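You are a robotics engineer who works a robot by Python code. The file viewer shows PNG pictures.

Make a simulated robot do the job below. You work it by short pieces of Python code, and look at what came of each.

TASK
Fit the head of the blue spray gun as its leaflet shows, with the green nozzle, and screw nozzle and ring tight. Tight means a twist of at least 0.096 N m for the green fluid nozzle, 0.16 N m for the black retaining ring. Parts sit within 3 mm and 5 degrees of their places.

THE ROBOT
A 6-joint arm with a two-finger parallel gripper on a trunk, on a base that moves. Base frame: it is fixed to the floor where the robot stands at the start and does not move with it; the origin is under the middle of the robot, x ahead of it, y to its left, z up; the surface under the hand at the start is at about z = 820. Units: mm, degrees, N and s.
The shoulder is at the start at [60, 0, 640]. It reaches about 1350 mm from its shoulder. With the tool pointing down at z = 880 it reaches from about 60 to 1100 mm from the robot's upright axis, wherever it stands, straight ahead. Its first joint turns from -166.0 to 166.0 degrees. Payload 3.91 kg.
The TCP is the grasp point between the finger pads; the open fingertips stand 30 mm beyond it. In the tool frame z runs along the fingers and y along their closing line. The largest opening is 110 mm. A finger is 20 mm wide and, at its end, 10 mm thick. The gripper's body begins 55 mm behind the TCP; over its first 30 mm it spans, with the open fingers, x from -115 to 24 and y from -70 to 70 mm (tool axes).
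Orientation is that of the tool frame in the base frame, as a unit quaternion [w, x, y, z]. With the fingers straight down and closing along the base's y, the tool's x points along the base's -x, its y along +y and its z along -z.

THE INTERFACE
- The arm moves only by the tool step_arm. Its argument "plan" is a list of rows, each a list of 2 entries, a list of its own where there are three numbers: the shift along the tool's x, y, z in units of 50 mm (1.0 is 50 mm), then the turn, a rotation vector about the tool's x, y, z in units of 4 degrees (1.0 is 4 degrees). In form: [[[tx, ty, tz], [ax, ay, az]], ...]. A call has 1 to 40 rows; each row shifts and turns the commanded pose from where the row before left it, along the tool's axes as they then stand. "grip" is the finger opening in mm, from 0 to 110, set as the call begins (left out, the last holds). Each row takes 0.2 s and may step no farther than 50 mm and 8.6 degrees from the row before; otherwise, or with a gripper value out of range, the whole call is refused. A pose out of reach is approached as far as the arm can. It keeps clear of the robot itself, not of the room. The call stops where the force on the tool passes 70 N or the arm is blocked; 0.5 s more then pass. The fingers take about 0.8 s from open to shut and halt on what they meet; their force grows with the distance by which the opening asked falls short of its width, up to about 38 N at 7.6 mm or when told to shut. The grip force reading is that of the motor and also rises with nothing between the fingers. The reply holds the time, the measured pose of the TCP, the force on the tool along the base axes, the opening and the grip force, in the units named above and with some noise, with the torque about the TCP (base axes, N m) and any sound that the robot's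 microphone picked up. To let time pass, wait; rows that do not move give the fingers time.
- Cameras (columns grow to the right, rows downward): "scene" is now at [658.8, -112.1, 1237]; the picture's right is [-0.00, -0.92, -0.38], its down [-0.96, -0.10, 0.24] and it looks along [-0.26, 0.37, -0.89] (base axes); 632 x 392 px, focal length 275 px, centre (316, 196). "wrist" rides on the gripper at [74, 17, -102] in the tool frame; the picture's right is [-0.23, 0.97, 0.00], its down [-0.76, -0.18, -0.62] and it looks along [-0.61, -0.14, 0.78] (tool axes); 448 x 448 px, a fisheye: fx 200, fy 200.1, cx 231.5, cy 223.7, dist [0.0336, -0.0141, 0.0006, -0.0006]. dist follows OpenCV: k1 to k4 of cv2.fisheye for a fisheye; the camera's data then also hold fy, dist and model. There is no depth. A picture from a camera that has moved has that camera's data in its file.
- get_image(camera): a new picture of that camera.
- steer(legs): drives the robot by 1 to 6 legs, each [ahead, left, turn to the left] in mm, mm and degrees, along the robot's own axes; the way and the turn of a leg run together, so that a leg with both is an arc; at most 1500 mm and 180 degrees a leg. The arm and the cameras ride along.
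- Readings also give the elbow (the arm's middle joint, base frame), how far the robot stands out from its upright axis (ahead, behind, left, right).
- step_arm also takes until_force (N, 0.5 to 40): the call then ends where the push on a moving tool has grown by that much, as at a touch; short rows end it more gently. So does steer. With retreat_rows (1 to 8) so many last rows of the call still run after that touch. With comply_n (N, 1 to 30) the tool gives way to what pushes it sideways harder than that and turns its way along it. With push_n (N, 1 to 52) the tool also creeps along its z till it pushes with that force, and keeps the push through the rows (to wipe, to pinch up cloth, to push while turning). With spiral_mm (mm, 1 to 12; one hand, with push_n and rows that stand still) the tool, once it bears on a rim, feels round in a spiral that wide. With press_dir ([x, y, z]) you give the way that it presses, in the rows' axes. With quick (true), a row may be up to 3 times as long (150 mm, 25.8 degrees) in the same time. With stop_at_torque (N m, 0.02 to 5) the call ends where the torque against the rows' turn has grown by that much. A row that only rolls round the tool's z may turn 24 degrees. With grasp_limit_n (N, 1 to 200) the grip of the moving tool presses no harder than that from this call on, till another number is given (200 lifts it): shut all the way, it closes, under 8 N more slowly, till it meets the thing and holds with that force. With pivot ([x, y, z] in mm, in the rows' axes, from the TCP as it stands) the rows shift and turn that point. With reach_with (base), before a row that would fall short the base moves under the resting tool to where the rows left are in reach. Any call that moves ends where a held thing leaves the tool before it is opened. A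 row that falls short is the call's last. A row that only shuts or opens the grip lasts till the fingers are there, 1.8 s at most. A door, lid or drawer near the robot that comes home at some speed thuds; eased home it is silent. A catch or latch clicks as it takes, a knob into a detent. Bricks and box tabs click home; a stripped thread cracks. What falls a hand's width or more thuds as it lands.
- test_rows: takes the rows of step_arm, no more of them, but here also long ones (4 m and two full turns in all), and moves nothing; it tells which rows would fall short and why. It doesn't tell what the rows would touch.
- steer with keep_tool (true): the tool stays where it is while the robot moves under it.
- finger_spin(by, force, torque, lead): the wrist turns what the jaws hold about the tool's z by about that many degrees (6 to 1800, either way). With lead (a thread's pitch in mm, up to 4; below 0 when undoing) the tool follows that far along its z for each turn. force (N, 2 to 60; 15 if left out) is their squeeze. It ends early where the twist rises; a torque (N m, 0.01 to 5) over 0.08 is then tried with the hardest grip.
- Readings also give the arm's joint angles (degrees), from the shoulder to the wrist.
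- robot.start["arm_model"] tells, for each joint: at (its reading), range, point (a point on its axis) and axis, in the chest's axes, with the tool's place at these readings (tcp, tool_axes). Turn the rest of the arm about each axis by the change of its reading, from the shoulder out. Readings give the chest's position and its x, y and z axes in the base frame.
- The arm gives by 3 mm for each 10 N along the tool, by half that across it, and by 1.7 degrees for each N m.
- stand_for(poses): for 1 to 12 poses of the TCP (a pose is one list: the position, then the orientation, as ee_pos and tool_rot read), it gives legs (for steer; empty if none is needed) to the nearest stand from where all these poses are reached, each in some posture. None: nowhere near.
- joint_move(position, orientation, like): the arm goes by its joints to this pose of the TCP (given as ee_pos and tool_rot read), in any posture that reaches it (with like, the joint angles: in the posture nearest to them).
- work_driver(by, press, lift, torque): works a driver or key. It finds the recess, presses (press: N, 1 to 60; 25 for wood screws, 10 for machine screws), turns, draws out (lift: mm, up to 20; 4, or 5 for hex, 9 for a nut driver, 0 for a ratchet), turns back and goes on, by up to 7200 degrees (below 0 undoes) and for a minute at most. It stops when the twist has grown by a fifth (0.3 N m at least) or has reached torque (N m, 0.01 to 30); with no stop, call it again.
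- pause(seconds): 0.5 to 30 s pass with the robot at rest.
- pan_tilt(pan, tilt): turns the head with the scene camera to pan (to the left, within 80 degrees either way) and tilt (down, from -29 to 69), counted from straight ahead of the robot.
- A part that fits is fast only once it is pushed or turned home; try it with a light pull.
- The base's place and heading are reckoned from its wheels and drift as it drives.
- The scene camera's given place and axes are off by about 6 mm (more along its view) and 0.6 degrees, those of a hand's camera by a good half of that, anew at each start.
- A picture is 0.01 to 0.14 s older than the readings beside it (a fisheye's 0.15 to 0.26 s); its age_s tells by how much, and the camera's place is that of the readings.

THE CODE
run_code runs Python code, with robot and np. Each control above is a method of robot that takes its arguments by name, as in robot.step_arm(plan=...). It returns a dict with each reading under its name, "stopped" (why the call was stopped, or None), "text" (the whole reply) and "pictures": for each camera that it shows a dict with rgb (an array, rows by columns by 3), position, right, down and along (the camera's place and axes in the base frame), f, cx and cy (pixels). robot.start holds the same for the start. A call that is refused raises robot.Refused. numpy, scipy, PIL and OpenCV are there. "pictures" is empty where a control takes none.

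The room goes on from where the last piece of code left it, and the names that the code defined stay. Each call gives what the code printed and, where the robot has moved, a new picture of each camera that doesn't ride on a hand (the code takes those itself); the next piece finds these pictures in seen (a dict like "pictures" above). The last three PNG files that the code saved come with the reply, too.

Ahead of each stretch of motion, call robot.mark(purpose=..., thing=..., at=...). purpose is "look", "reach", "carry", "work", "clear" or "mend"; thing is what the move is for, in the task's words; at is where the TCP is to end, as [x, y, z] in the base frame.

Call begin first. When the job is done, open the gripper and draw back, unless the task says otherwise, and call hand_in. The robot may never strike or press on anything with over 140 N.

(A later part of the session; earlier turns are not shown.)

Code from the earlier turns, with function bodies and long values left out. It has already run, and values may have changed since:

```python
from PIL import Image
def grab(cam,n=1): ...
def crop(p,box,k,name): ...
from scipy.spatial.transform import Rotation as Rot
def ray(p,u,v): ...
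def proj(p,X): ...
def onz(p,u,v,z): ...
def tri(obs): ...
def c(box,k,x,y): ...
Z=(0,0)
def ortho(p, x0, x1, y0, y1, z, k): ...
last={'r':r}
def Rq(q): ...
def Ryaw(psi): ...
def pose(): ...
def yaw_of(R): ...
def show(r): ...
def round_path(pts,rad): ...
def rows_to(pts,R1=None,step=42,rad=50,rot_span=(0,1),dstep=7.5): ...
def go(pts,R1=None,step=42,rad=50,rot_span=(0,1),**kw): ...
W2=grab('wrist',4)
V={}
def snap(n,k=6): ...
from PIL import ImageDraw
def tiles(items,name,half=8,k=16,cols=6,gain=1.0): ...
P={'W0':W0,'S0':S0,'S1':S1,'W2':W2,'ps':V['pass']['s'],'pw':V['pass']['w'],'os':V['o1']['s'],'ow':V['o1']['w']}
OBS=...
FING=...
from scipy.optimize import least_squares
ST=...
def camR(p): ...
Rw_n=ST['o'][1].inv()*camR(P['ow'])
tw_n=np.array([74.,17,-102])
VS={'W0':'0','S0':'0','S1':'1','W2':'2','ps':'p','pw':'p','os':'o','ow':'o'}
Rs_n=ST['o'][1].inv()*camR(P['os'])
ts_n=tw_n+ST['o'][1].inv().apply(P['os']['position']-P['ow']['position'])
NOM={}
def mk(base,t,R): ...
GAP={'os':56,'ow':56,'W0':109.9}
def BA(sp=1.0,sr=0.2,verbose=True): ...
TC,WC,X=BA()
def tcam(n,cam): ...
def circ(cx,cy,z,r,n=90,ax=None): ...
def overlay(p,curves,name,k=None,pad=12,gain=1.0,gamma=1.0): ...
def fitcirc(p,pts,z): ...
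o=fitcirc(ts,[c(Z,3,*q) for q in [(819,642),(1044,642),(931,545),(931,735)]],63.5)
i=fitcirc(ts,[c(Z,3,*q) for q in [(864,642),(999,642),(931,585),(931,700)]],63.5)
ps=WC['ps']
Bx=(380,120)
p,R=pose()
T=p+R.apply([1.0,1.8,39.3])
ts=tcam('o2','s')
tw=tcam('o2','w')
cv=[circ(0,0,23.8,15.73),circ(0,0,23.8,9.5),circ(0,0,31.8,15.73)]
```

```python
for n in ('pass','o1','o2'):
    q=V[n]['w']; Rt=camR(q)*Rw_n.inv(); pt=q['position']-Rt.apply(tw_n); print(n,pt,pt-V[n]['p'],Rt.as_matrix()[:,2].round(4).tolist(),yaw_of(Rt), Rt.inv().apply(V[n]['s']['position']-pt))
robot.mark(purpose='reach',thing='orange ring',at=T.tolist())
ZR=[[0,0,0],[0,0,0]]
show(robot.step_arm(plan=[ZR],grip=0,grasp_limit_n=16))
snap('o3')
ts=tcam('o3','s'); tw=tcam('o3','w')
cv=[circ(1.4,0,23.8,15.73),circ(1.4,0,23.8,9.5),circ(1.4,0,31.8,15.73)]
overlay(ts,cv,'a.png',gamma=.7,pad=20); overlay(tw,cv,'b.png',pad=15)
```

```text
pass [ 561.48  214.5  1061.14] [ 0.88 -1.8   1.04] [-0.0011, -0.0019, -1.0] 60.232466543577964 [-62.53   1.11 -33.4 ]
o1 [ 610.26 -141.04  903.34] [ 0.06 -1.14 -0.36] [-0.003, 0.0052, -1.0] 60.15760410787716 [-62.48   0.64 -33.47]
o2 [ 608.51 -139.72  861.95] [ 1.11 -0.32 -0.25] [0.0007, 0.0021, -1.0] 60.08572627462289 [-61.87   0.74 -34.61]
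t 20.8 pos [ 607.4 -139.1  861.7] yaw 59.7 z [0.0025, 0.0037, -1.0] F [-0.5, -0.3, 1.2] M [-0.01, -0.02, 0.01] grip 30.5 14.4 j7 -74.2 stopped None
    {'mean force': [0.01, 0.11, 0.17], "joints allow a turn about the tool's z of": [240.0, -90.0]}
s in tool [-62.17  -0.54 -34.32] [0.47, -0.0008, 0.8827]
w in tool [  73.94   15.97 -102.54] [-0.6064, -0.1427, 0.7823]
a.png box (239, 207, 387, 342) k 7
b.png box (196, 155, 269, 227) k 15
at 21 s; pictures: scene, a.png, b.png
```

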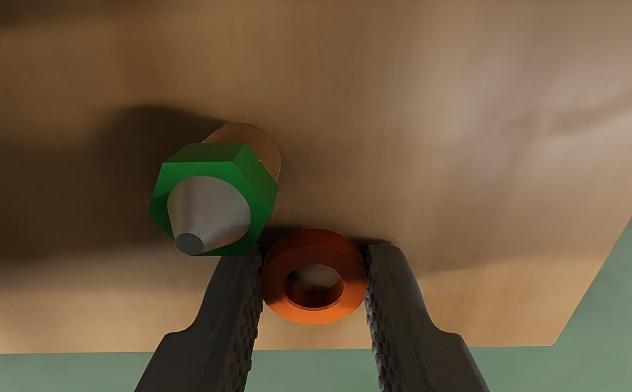

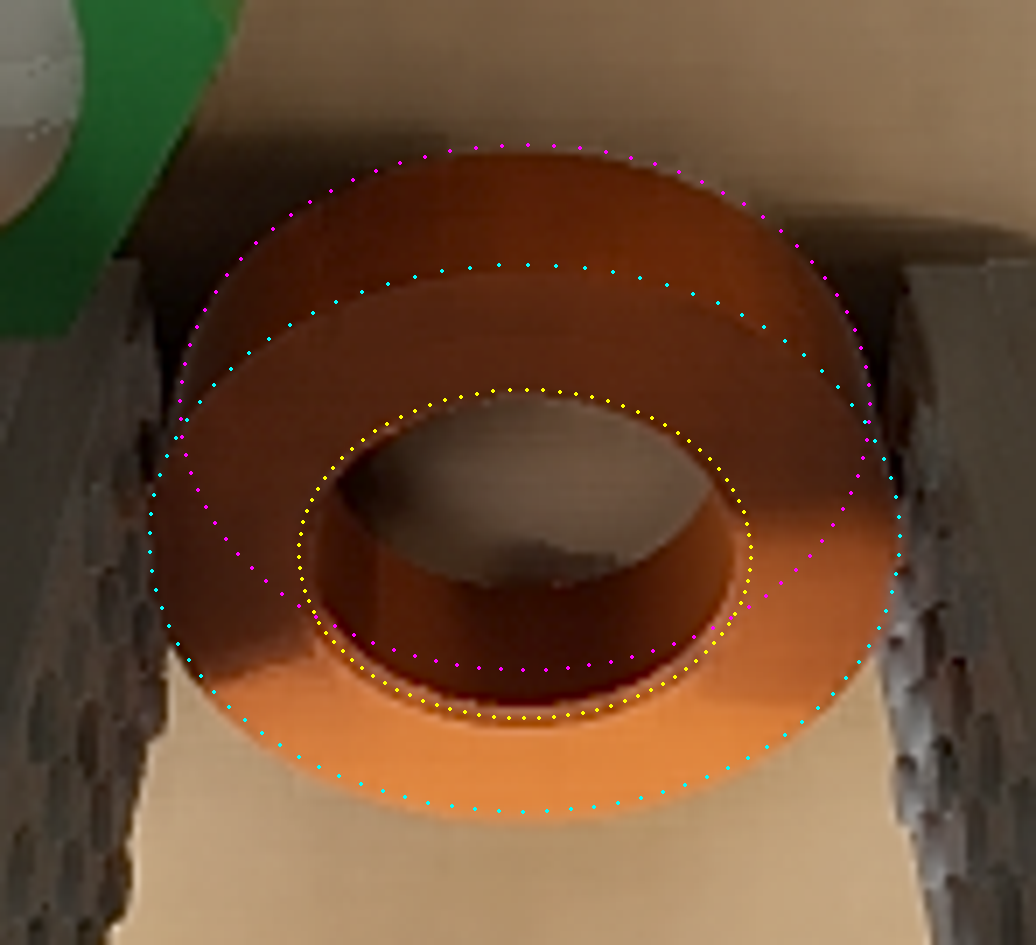

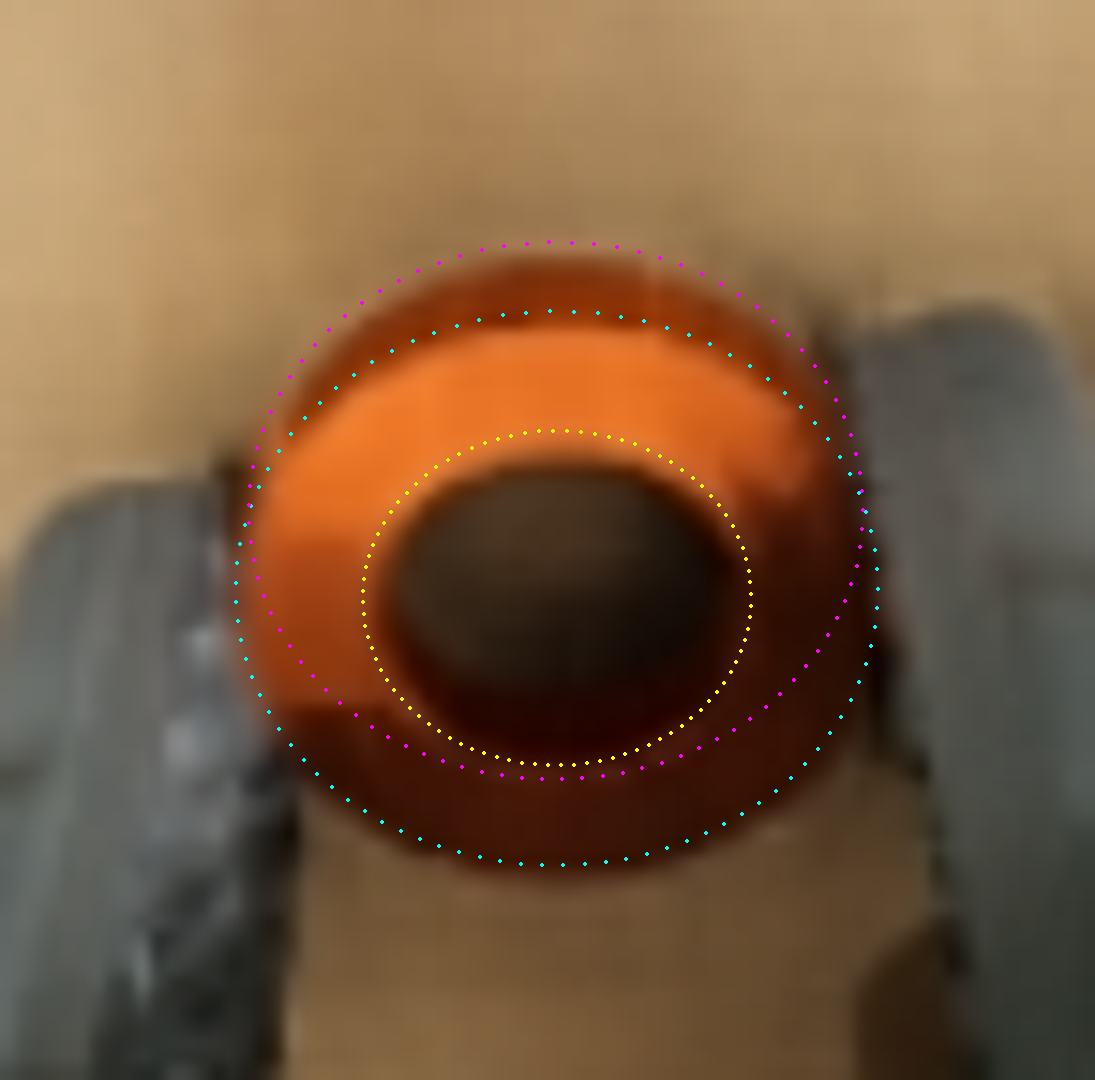

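```python
G=np.array([612.3,194.0,985.1])
T=G-Ryaw(60).apply([1.3,0,31+11]); print(T)
robot.mark(purpose='carry',thing='orange ring',at=(T-[0,0,16]).tolist())
p,R=pose()
go([p+[0,0,110],[T[0],T[1]-25,1065],T],Ryaw(60),rad=70)
snap('o4')
def gunview(n,g,extra=[]):
    ts=tcam(n,'s'); tw=tcam(n,'w')
    cv=[circ(g[0],g[1],g[2],6.2),circ(g[0],g[1],g[2]+4.8,17.4),circ(g[0],g[1],g[2]+4.8,8.4)]+extra
    overlay(ts,cv,'a.png',gamma=.7,pad=35); overlay(tw,cv,'b.png',pad=15,gamma=.8)
p,R=pose(); g=R.inv().apply(G-p); print(g)
gunview('o4',g,[circ(1.3,0,23,15.73)])
```

```text
[ 612.95  195.13 1027.1 ]
t 24.8 pos [ 611.9  195.1 1027.7] yaw 60.2 z [0.0035, 0.002, -1.0] F [-0.6, 0.7, 0.1] M [0.02, 0.0, 0.03] grip 30.5 14.1 j7 -40.8 stopped None
    {"joints allow a turn about the tool's z of": [210.0, -130.0]}
s in tool [-61.57  -1.48 -33.68] [0.4679, -0.0019, 0.8838]
w in tool [  75.65   15.11 -101.89] [-0.6072, -0.1435, 0.7815]
[ 0.9  -0.81 42.6 ]
a.png box (224, 160, 402, 359) k 5
b.png box (195, 146, 269, 227) k 13
at 25 s; pictures: scene, a.png, b.png
```

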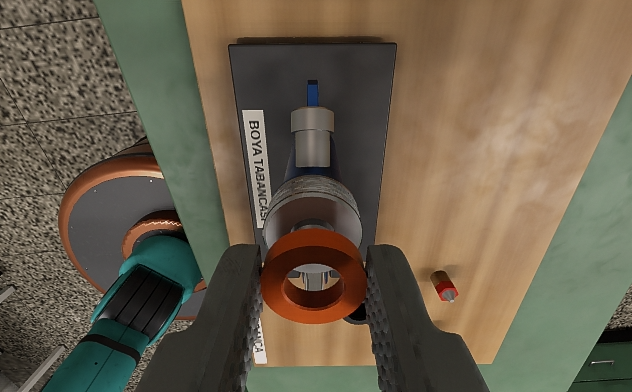

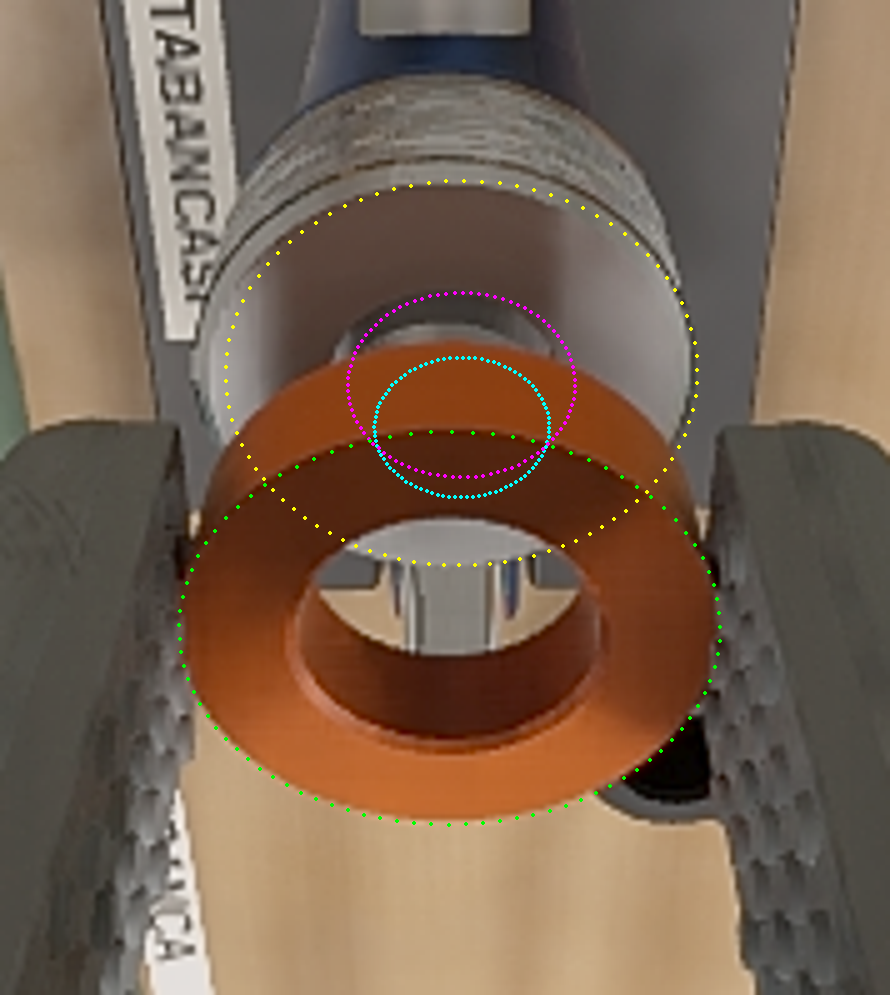

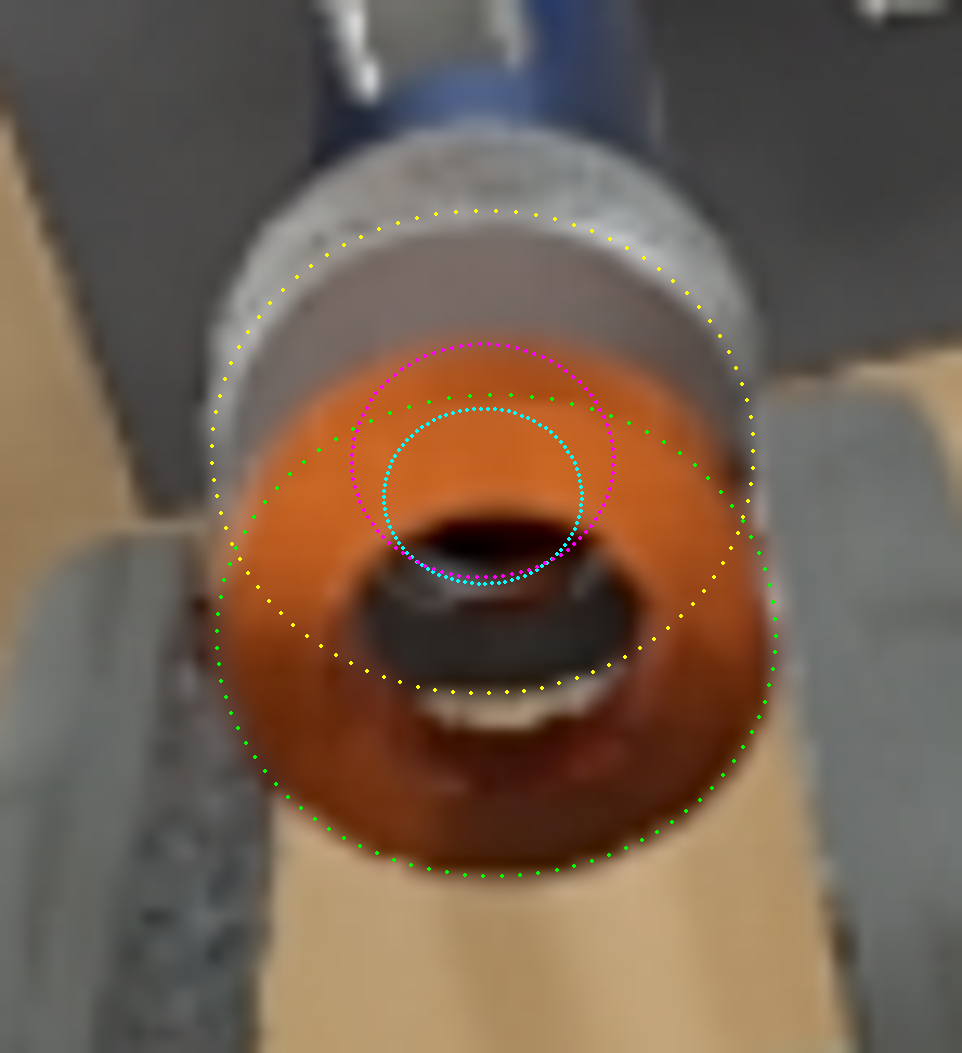

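```python
def rel(*steps,**kw):
    rows=[[(np.array(s[:3],float)/50).tolist(),[0,0,(s[3] if len(s)>3 else 0)/4]] for s in steps]
    return show(robot.step_arm(plan=rows,**kw))
robot.mark(purpose='carry',thing='orange ring',at=[612.3,195.6,1011.5])
rel((-0.7,0.1,3),(0,0,3),(0,0,3),*[(0,0,1.5)]*6,until_force=4)
snap('o5')
gunview('o5',[1.3,0,26.2],[circ(1.3,0,23,15.73)])
```

```text
t 27.2 pos [ 614.8  195.2 1012.8] yaw 60.2 z [0.0017, 0.001, -1.0] F [-1.0, 1.3, 1.4] M [0.04, 0.04, 0.02] grip 30.5 13.9 j7 -40.8 stopped stopped in row 9: the force on the tool changed by as much as was asked; the commanded pose now lies on the row's line, as far along as the tool got
    {"joints allow a turn about the tool's z of": [210.0, -130.0], 'stopped in row 9': "the force on the tool changed by as much as was asked; the commanded pose now lies on the row's line, as far along as the tool got"}
s in tool [-61.07   0.73 -33.4 ] [0.4666, -0.0021, 0.8844]
w in tool [  76.35   16.53 -101.35] [-0.6079, -0.1428, 0.7811]
a.png box (223, 188, 403, 359) k 6
b.png box (194, 154, 270, 227) k 14
at 27 s; pictures: scene, a.png, b.png
```

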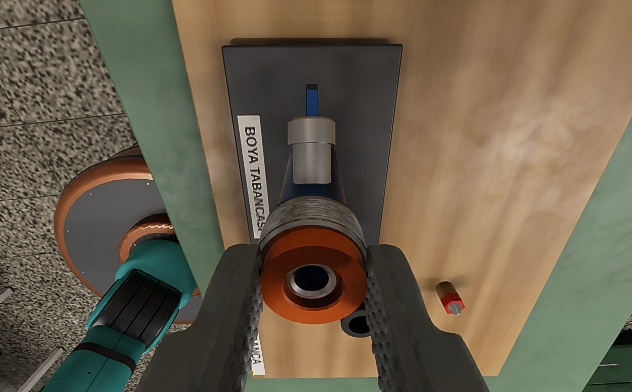

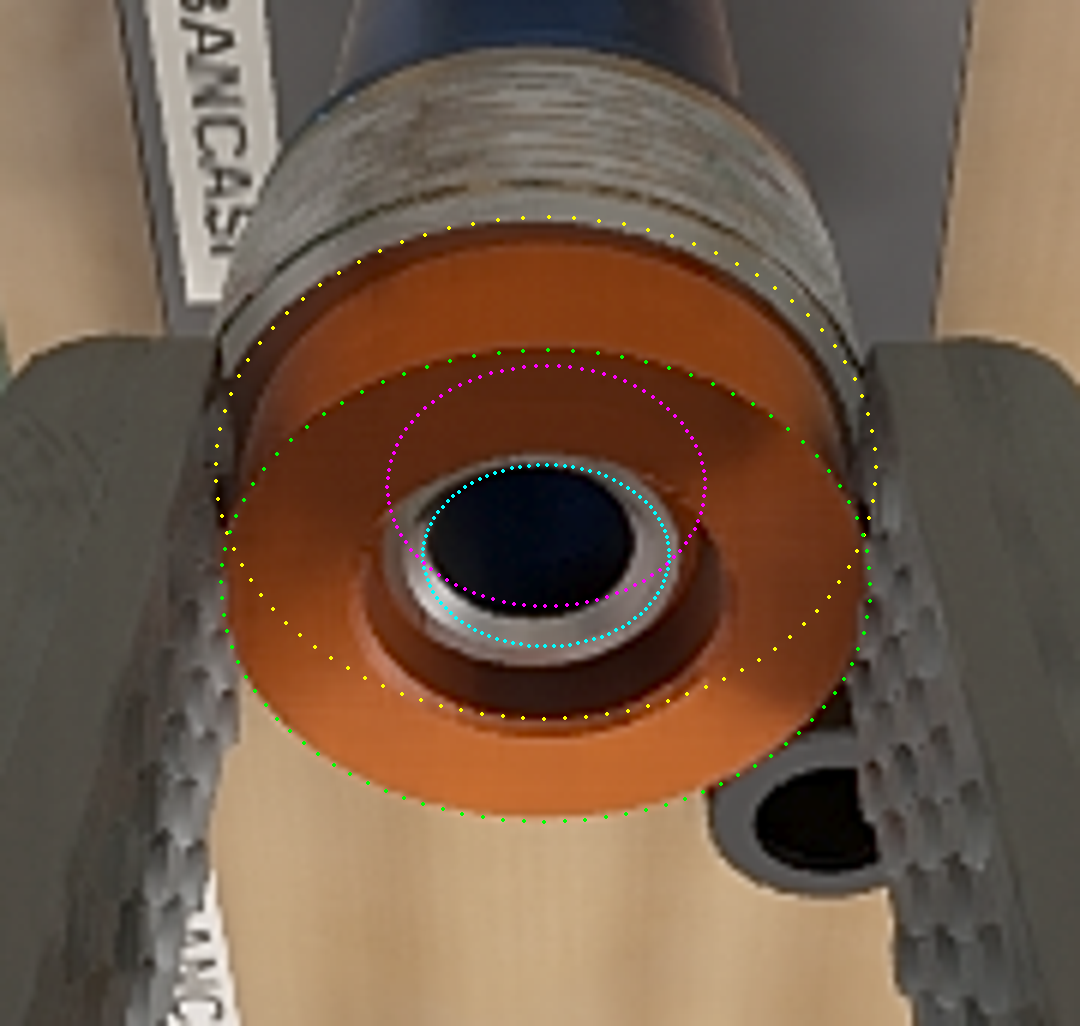

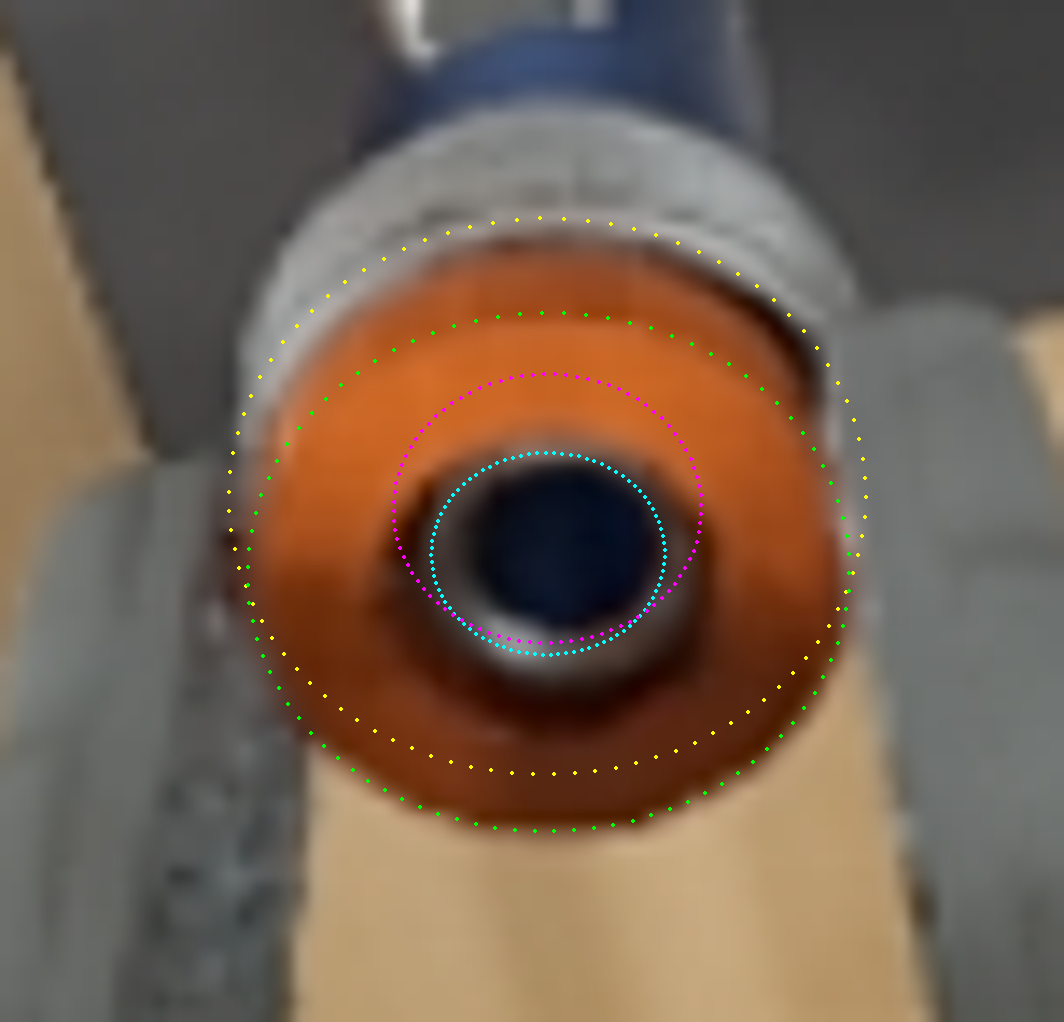

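```python
robot.mark(purpose='clear',thing='orange ring',at=[613,195,1050])
show(robot.step_arm(plan=[ZR],grip=38))
N=np.array([610.4,-99.4,866.1])
robot.mark(purpose='reach',thing='green fluid nozzle',at=[610.4,-99.4,879])
p,R=pose()
go([p+[0,0,45],[N[0],N[1]+15,1030],[N[0],N[1],908]],Ryaw(91),rad=90,rot_span=(0.12,0.85))
snap('n1')
def hexpts(cx,cy,z,r,a0):
    a=np.radians(a0+60*np.arange(7)); Cn=np.stack([cx+r*np.cos(a),cy+r*np.sin(a),np.full(7,z)],1)
    return np.vstack([np.linspace(Cn[i],Cn[i+1],8,endpoint=False) for i in range(6)])
def nozview(n,g,a0=0,extra=[],pad=25):
    cv=[circ(g[0],g[1],g[2],2,20),hexpts(g[0],g[1],g[2]+9,10.85,a0),hexpts(g[0],g[1],g[2]+19,10.85,a0),circ(g[0],g[1],g[2]+9,7.2)]+extra
    overlay(tcam(n,'s'),cv,'a.png',gamma=.7,pad=pad); overlay(tcam(n,'w'),cv,'b.png',pad=15,gamma=.8)
p,R=pose(); g=R.inv().apply(N-p); print(g); nozview('n1',g)
```

```text
t 28.0 pos [ 614.6  195.4 1012.5] yaw 60.2 z [0.0017, 0.001, -1.0] F [-0.4, -0.1, 1.0] M [-0.01, -0.02, -0.02] grip 37.6 0.0 j7 -40.8 stopped None
    {'mean force': [-0.54, 0.34, 0.43], "joints allow a turn about the tool's z of": [210.0, -130.0]}
t 32.0 pos [ 609.5 -100.4  908.9] yaw 90.6 z [0.0, -0.0, -1.0] F [0.2, -0.6, -0.4] M [0.0, -0.02, 0.01] grip 37.6 0.0 j7 -101.1 stopped None
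    {"joints allow a turn about the tool's z of": [270.0, -70.0]}
s in tool [-62.1  -0.1 -33.3] [0.4681, 0.0004, 0.8837]
w in tool [  74.54   14.84 -102.  ] [-0.608, -0.1422, 0.7812]
[-0.99 -0.91 42.8 ]
a.png box (265, 163, 366, 273) k 10
b.png box (204, 150, 258, 206) k 19
at 32 s; pictures: scene, a.png, b.png
```

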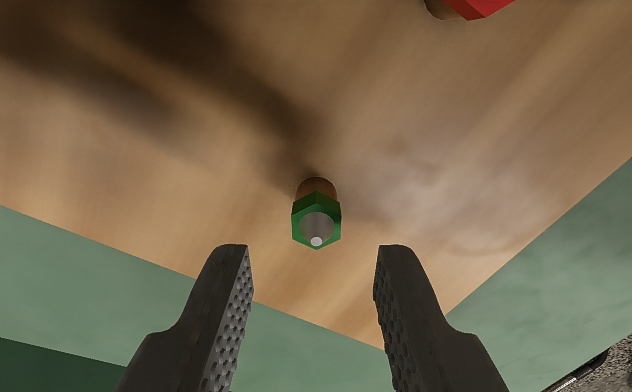

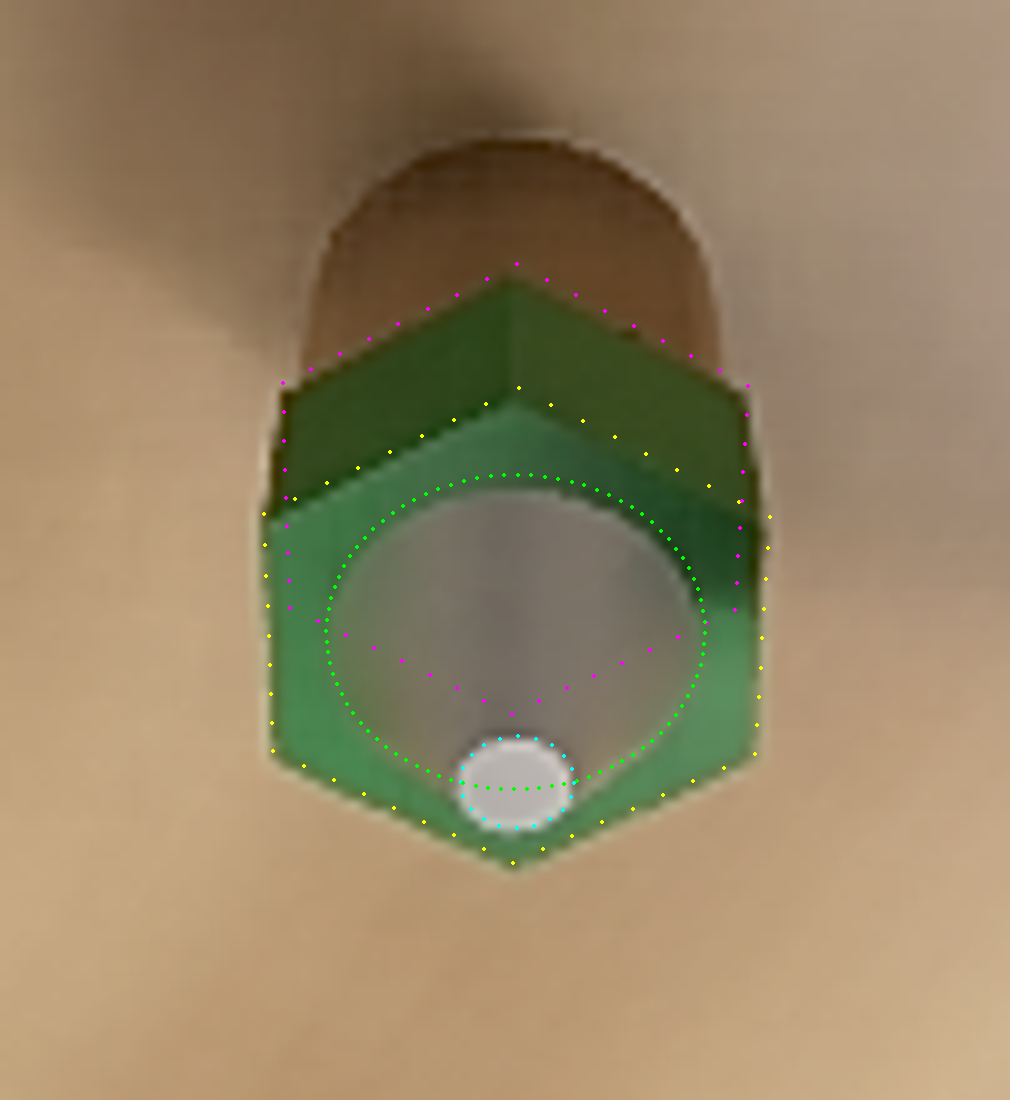

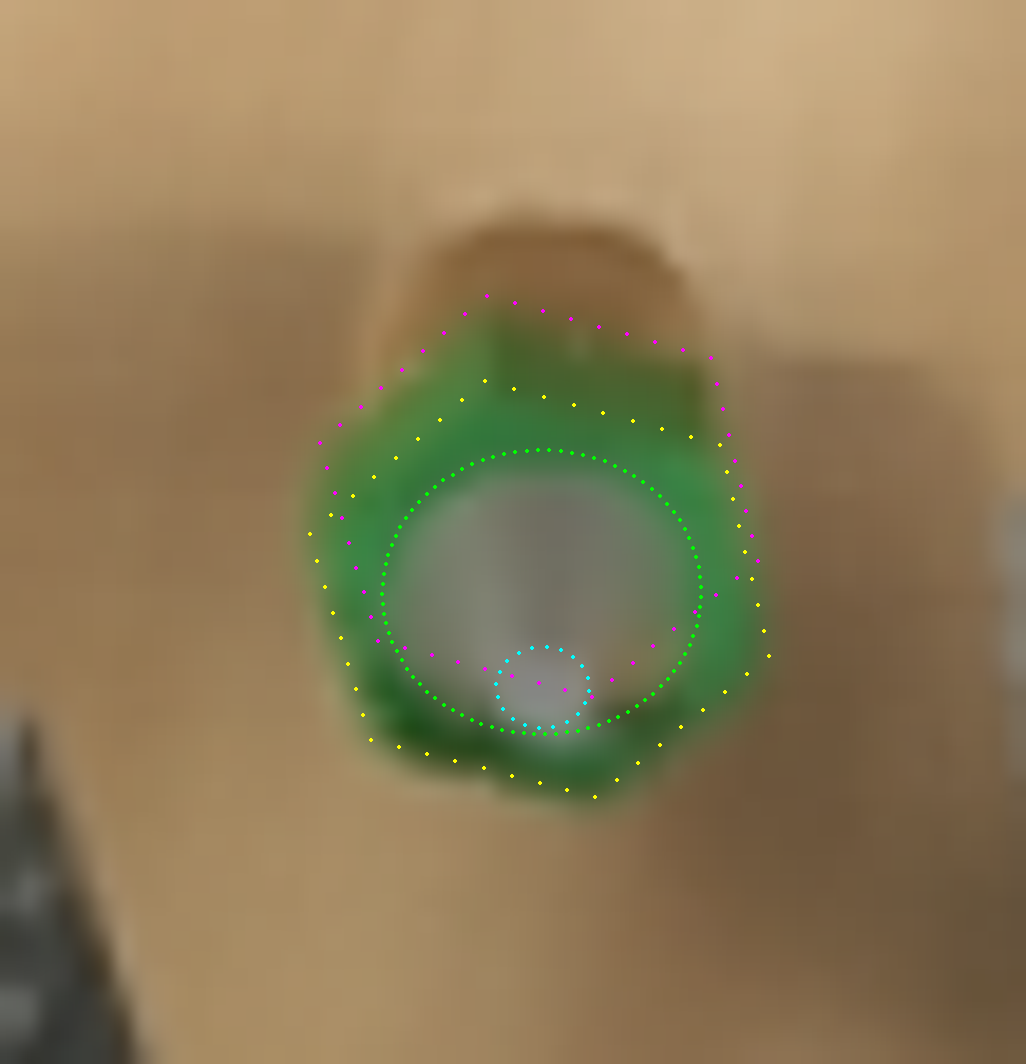

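```python
robot.mark(purpose='reach',thing='green fluid nozzle',at=[610.3,-99.2,879.9])
rel((-0.6,-0.4,6),(-0.6,-0.4,11),(0,0,8),(0,0,4),grip=29)
snap('n2'); nozview('n2',[0,0,12.9])
```

```text
t 33.4 pos [609.4 -97.7 879.2] yaw 90.8 z [-0.0028, -0.0, -1.0] F [0.2, 0.1, 0.1] M [-0.02, 0.01, -0.01] grip 28.7 0.2 j7 -101.0 stopped None
    {"joints allow a turn about the tool's z of": [270.0, -70.0]}
s in tool [-60.89  -0.87 -34.  ] [0.4677, -0.0004, 0.8839]
w in tool [  75.88   15.96 -101.86] [-0.6085, -0.143, 0.7806]
a.png box (254, 211, 372, 345) k 8
b.png box (203, 163, 262, 224) k 18
at 33 s; pictures: scene, a.png, b.png
```

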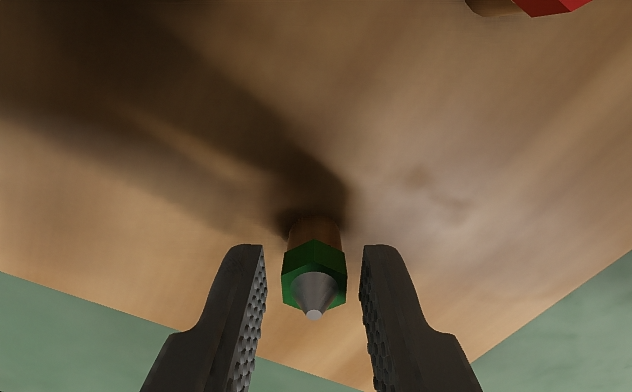

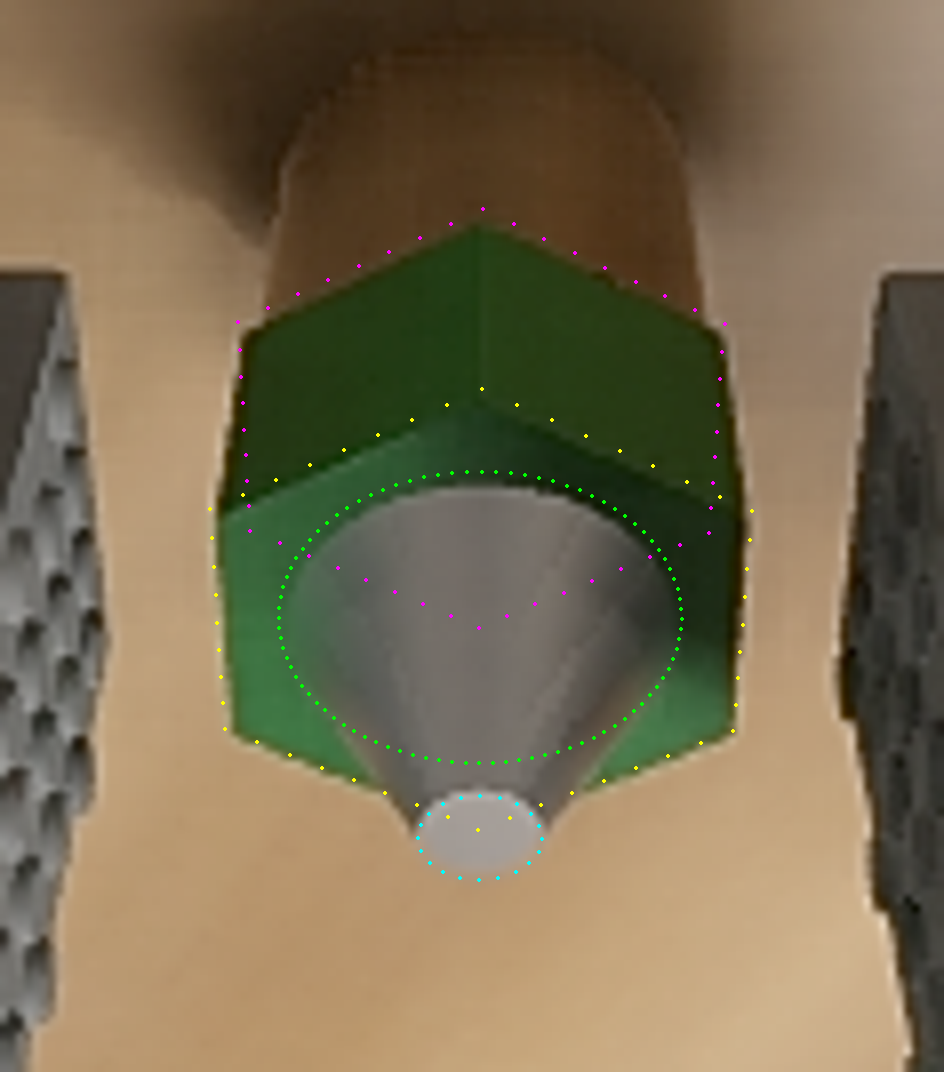

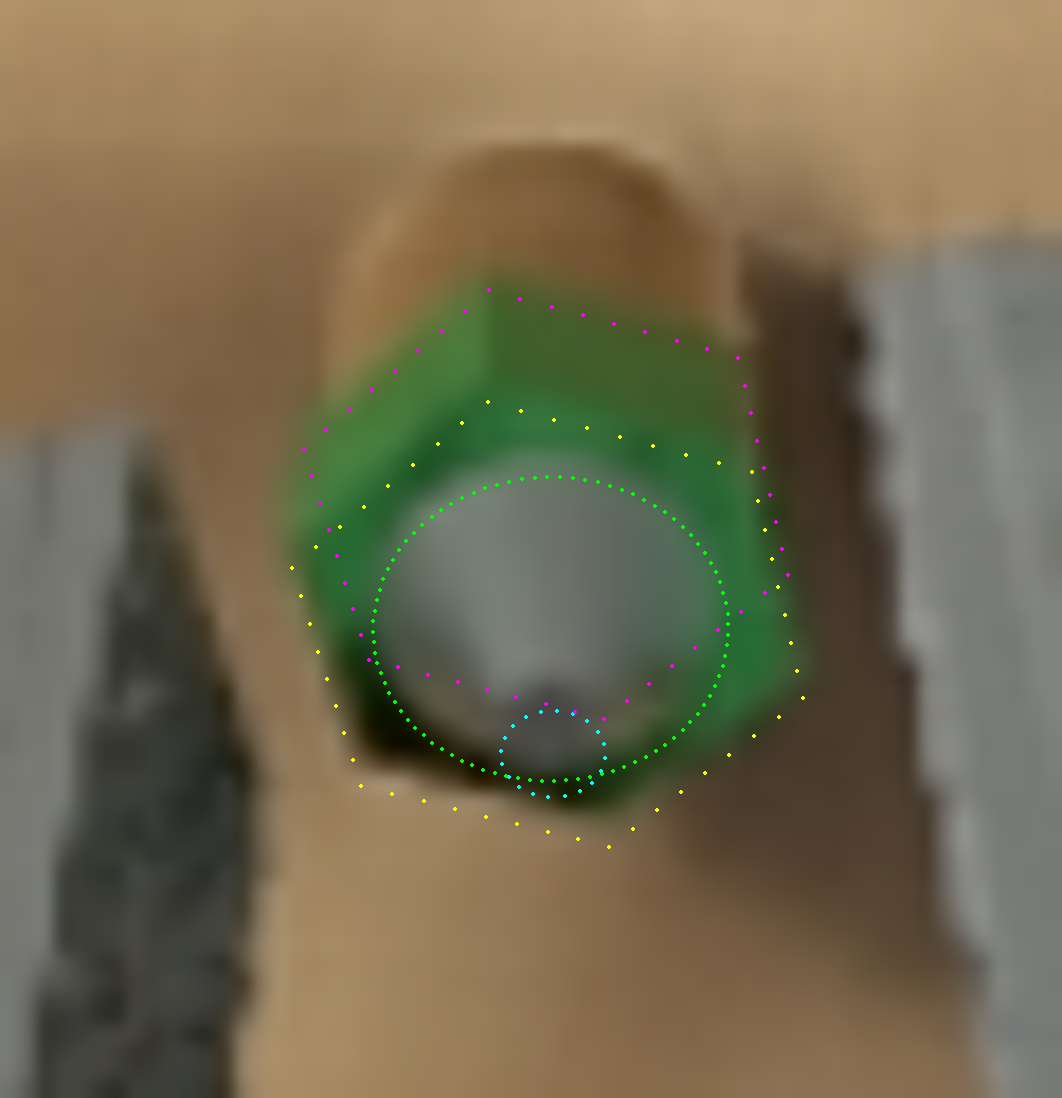

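```python
show(robot.step_arm(plan=[ZR],grip=0,grasp_limit_n=20))
if 16<last['r']['grip_width']<20:
    G=np.array([612.9,194.2,985.5]); T=np.array([G[0],G[1],1042.])
    robot.mark(purpose='carry',thing='green fluid nozzle',at=[G[0],G[1],1026])
    p,R=pose()
    go([p+[0,0,120],[T[0],T[1]-25,1078],T],Ryaw(91),rad=70)
    show(robot.pause(seconds=0.5))
snap('n3'); p,R=pose(); g=R.inv().apply(G-p); print(g)
nozview('n3',[0,0,12.9],extra=[circ(g[0],g[1],g[2]-3.2,15.73),circ(g[0],g[1],g[2],6.2)])
```

```text
t 34.5 pos [610.4 -97.9 880.2] yaw 90.8 z [0.0028, 0.0028, -1.0] F [1.1, 0.1, -0.5] M [0.02, 0.0, 0.01] grip 17.9 17.8 j7 -101.1 stopped None
    {'mean force': [0.23, 0.09, -0.09], "joints allow a turn about the tool's z of": [270.0, -70.0]}
t 38.3 pos [ 612.1  194.3 1040.2] yaw 91.1 z [0.0015, -0.0071, -1.0] F [0.0, 0.0, -0.1] M [0.0, 0.0, 0.03] grip 17.9 18.0 j7 -71.6 stopped None
    {"joints allow a turn about the tool's z of": [240.0, -100.0]}
t 38.8 pos [ 612.1  194.2 1040.2] yaw 91.1 z [0.0015, -0.0071, -1.0] F [0.1, -0.3, 0.4] M [0.03, -0.01, 0.01] grip 17.9 17.5 j7 -71.6 stopped None
    {'mean force': [0.04, 0.09, -0.33]}
s in tool [-62.36  -0.88 -33.84] [0.4681, -0.0002, 0.8837]
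w in tool [  73.92   16.01 -102.6 ] [-0.6069, -0.1394, 0.7824]
[-0.37 -0.73 54.7 ]
a.png box (249, 166, 381, 345) k 6
b.png box (198, 148, 265, 224) k 14
at 39 s; pictures: scene, a.png, b.png
```

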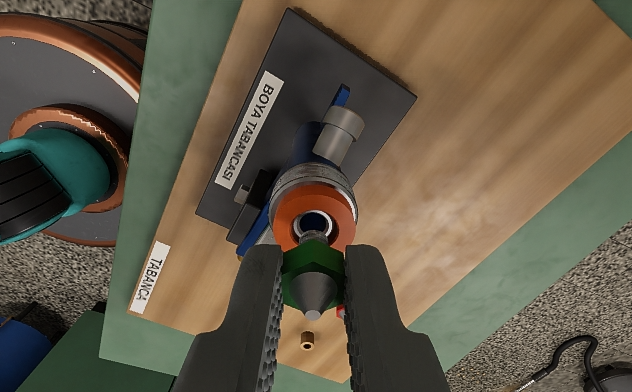

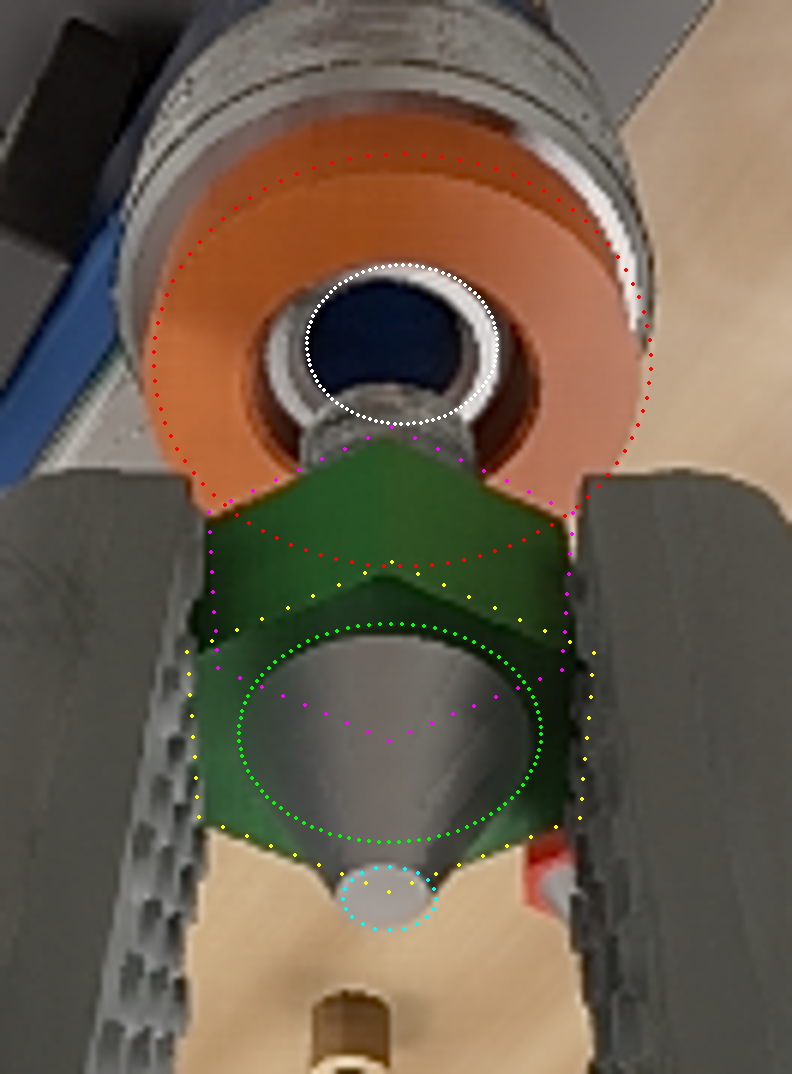

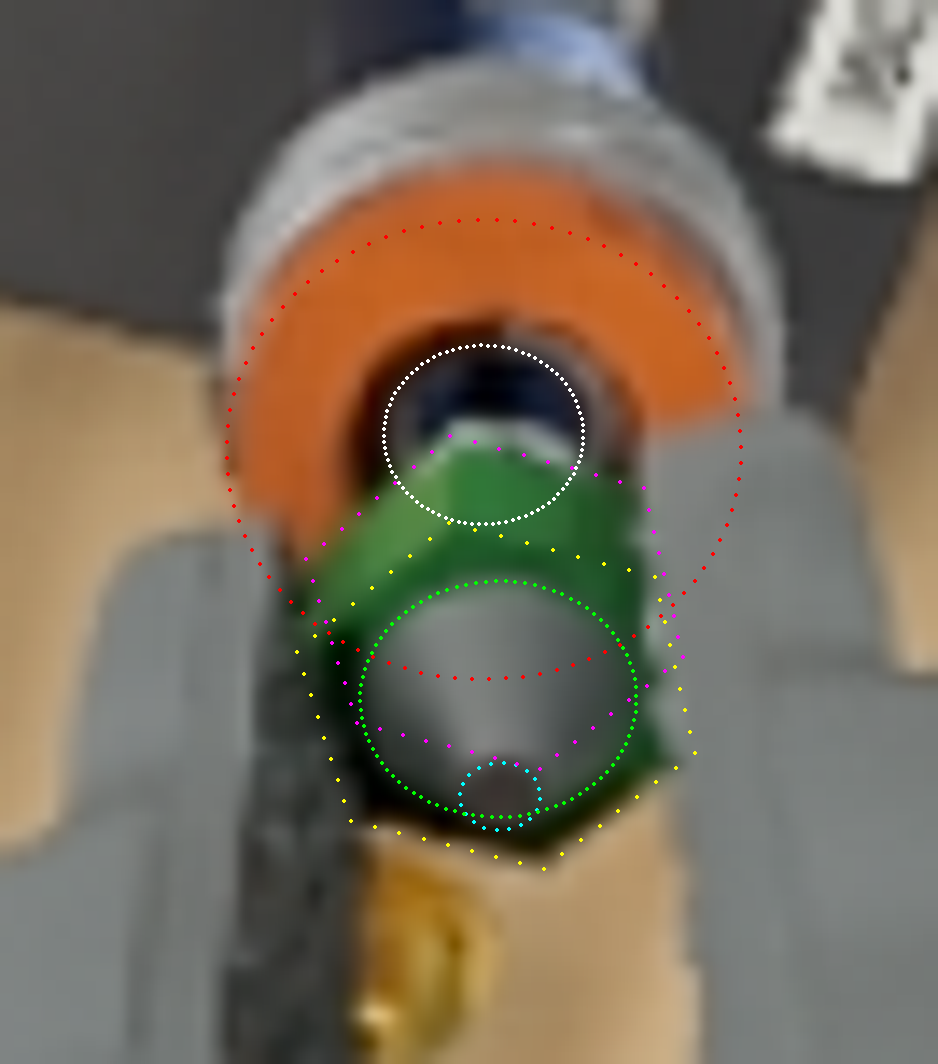

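```python
ts=tcam('n3','s'); tw=tcam('n3','w')
g,e=tri([(ts,*c((249,166),6,385,357)),(tw,*c((198,148),14,503,424))]); print(g,e)
ex=[circ(g[0],g[1],g[2]-3.2,15.73),circ(g[0],g[1],g[2],7.56),circ(0.2,0.1,44.5,4.2,30),circ(0.2,0.1,43.5,5,30)]
cv=[circ(g[0],g[1],g[2],6.2),circ(g[0],g[1],g[2]+4.8,17.4)]+ex
overlay(ts,cv,'a.png',gamma=.8,pad=10); overlay(tw,cv,'b.png',pad=10)
```

```text
[ 0.28  0.52 54.5 ] [0.13322819191280255, 0.1332281919128023]
a.png box (259, 169, 365, 271) k 10
b.png box (203, 147, 262, 205) k 18
at 39 s; pictures: a.png, b.png
```

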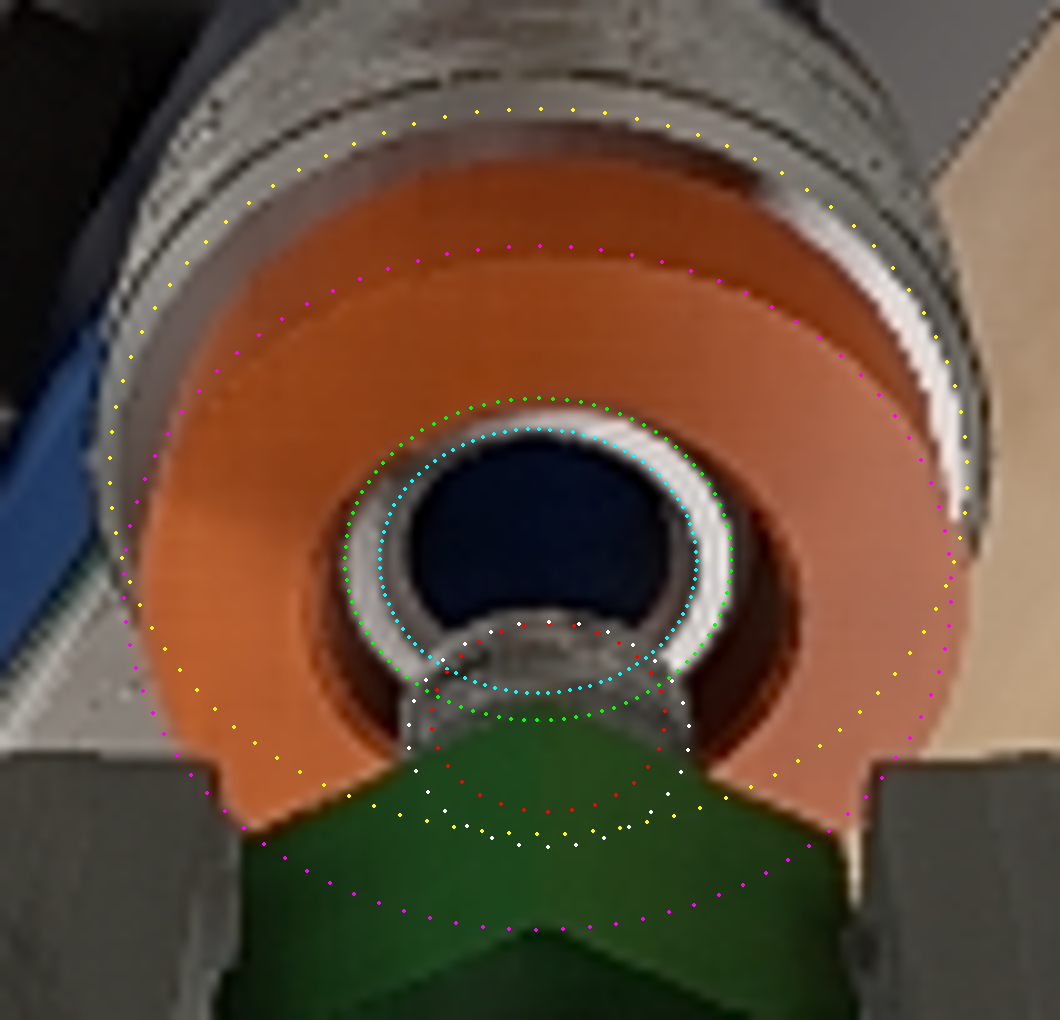

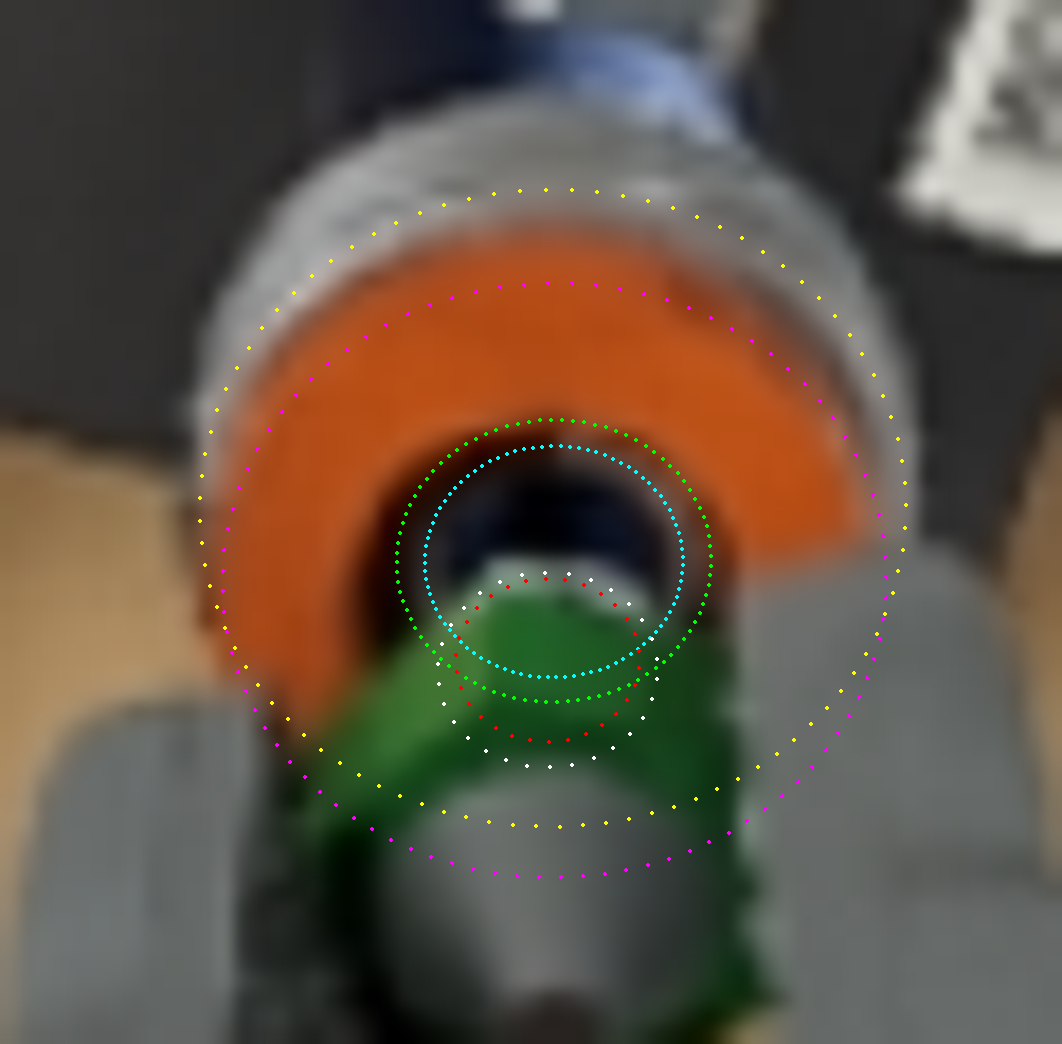

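```python
robot.mark(purpose='carry',thing='green fluid nozzle',at=[612.2,194.2,1026])
rel((0.1,0.35,3),(0,0,4),*[(0,0,1.5)]*9,until_force=4)
snap('n4'); p,R=pose(); dz=V['n3']['w']['position'][2]-V['n4']['w']['position'][2]; print('down',dz); g=[0.2,0.1,54.3-dz]
nozview('n4',[0,0,12.9],extra=[circ(g[0],g[1],g[2]-3.2,15.73),circ(g[0],g[1],g[2]+4.8,17.4)])
```

```text
t 40.7 pos [ 611.6  192.9 1030. ] yaw 91.3 z [0.0029, -0.0056, -1.0] F [0.9, 1.7, 1.2] M [0.02, -0.05, 0.01] grip 17.9 18.2 j7 -71.7 stopped stopped in row 7: the force on the tool changed by as much as was asked; the commanded pose now lies on the row's line, as far along as the tool got
    {"joints allow a turn about the tool's z of": [240.0, -100.0], 'stopped in row 7': "the force on the tool changed by as much as was asked; the commanded pose now lies on the row's line, as far along as the tool got"}
s in tool [-62.72  -0.12 -34.66] [0.4677, 0.0018, 0.8839]
w in tool [  75.01   17.1  -102.52] [-0.608, -0.1417, 0.7812]
down 10.399999999999864
a.png box (241, 167, 385, 345) k 6
b.png box (197, 146, 268, 224) k 14
at 41 s; pictures: scene, a.png, b.png
```

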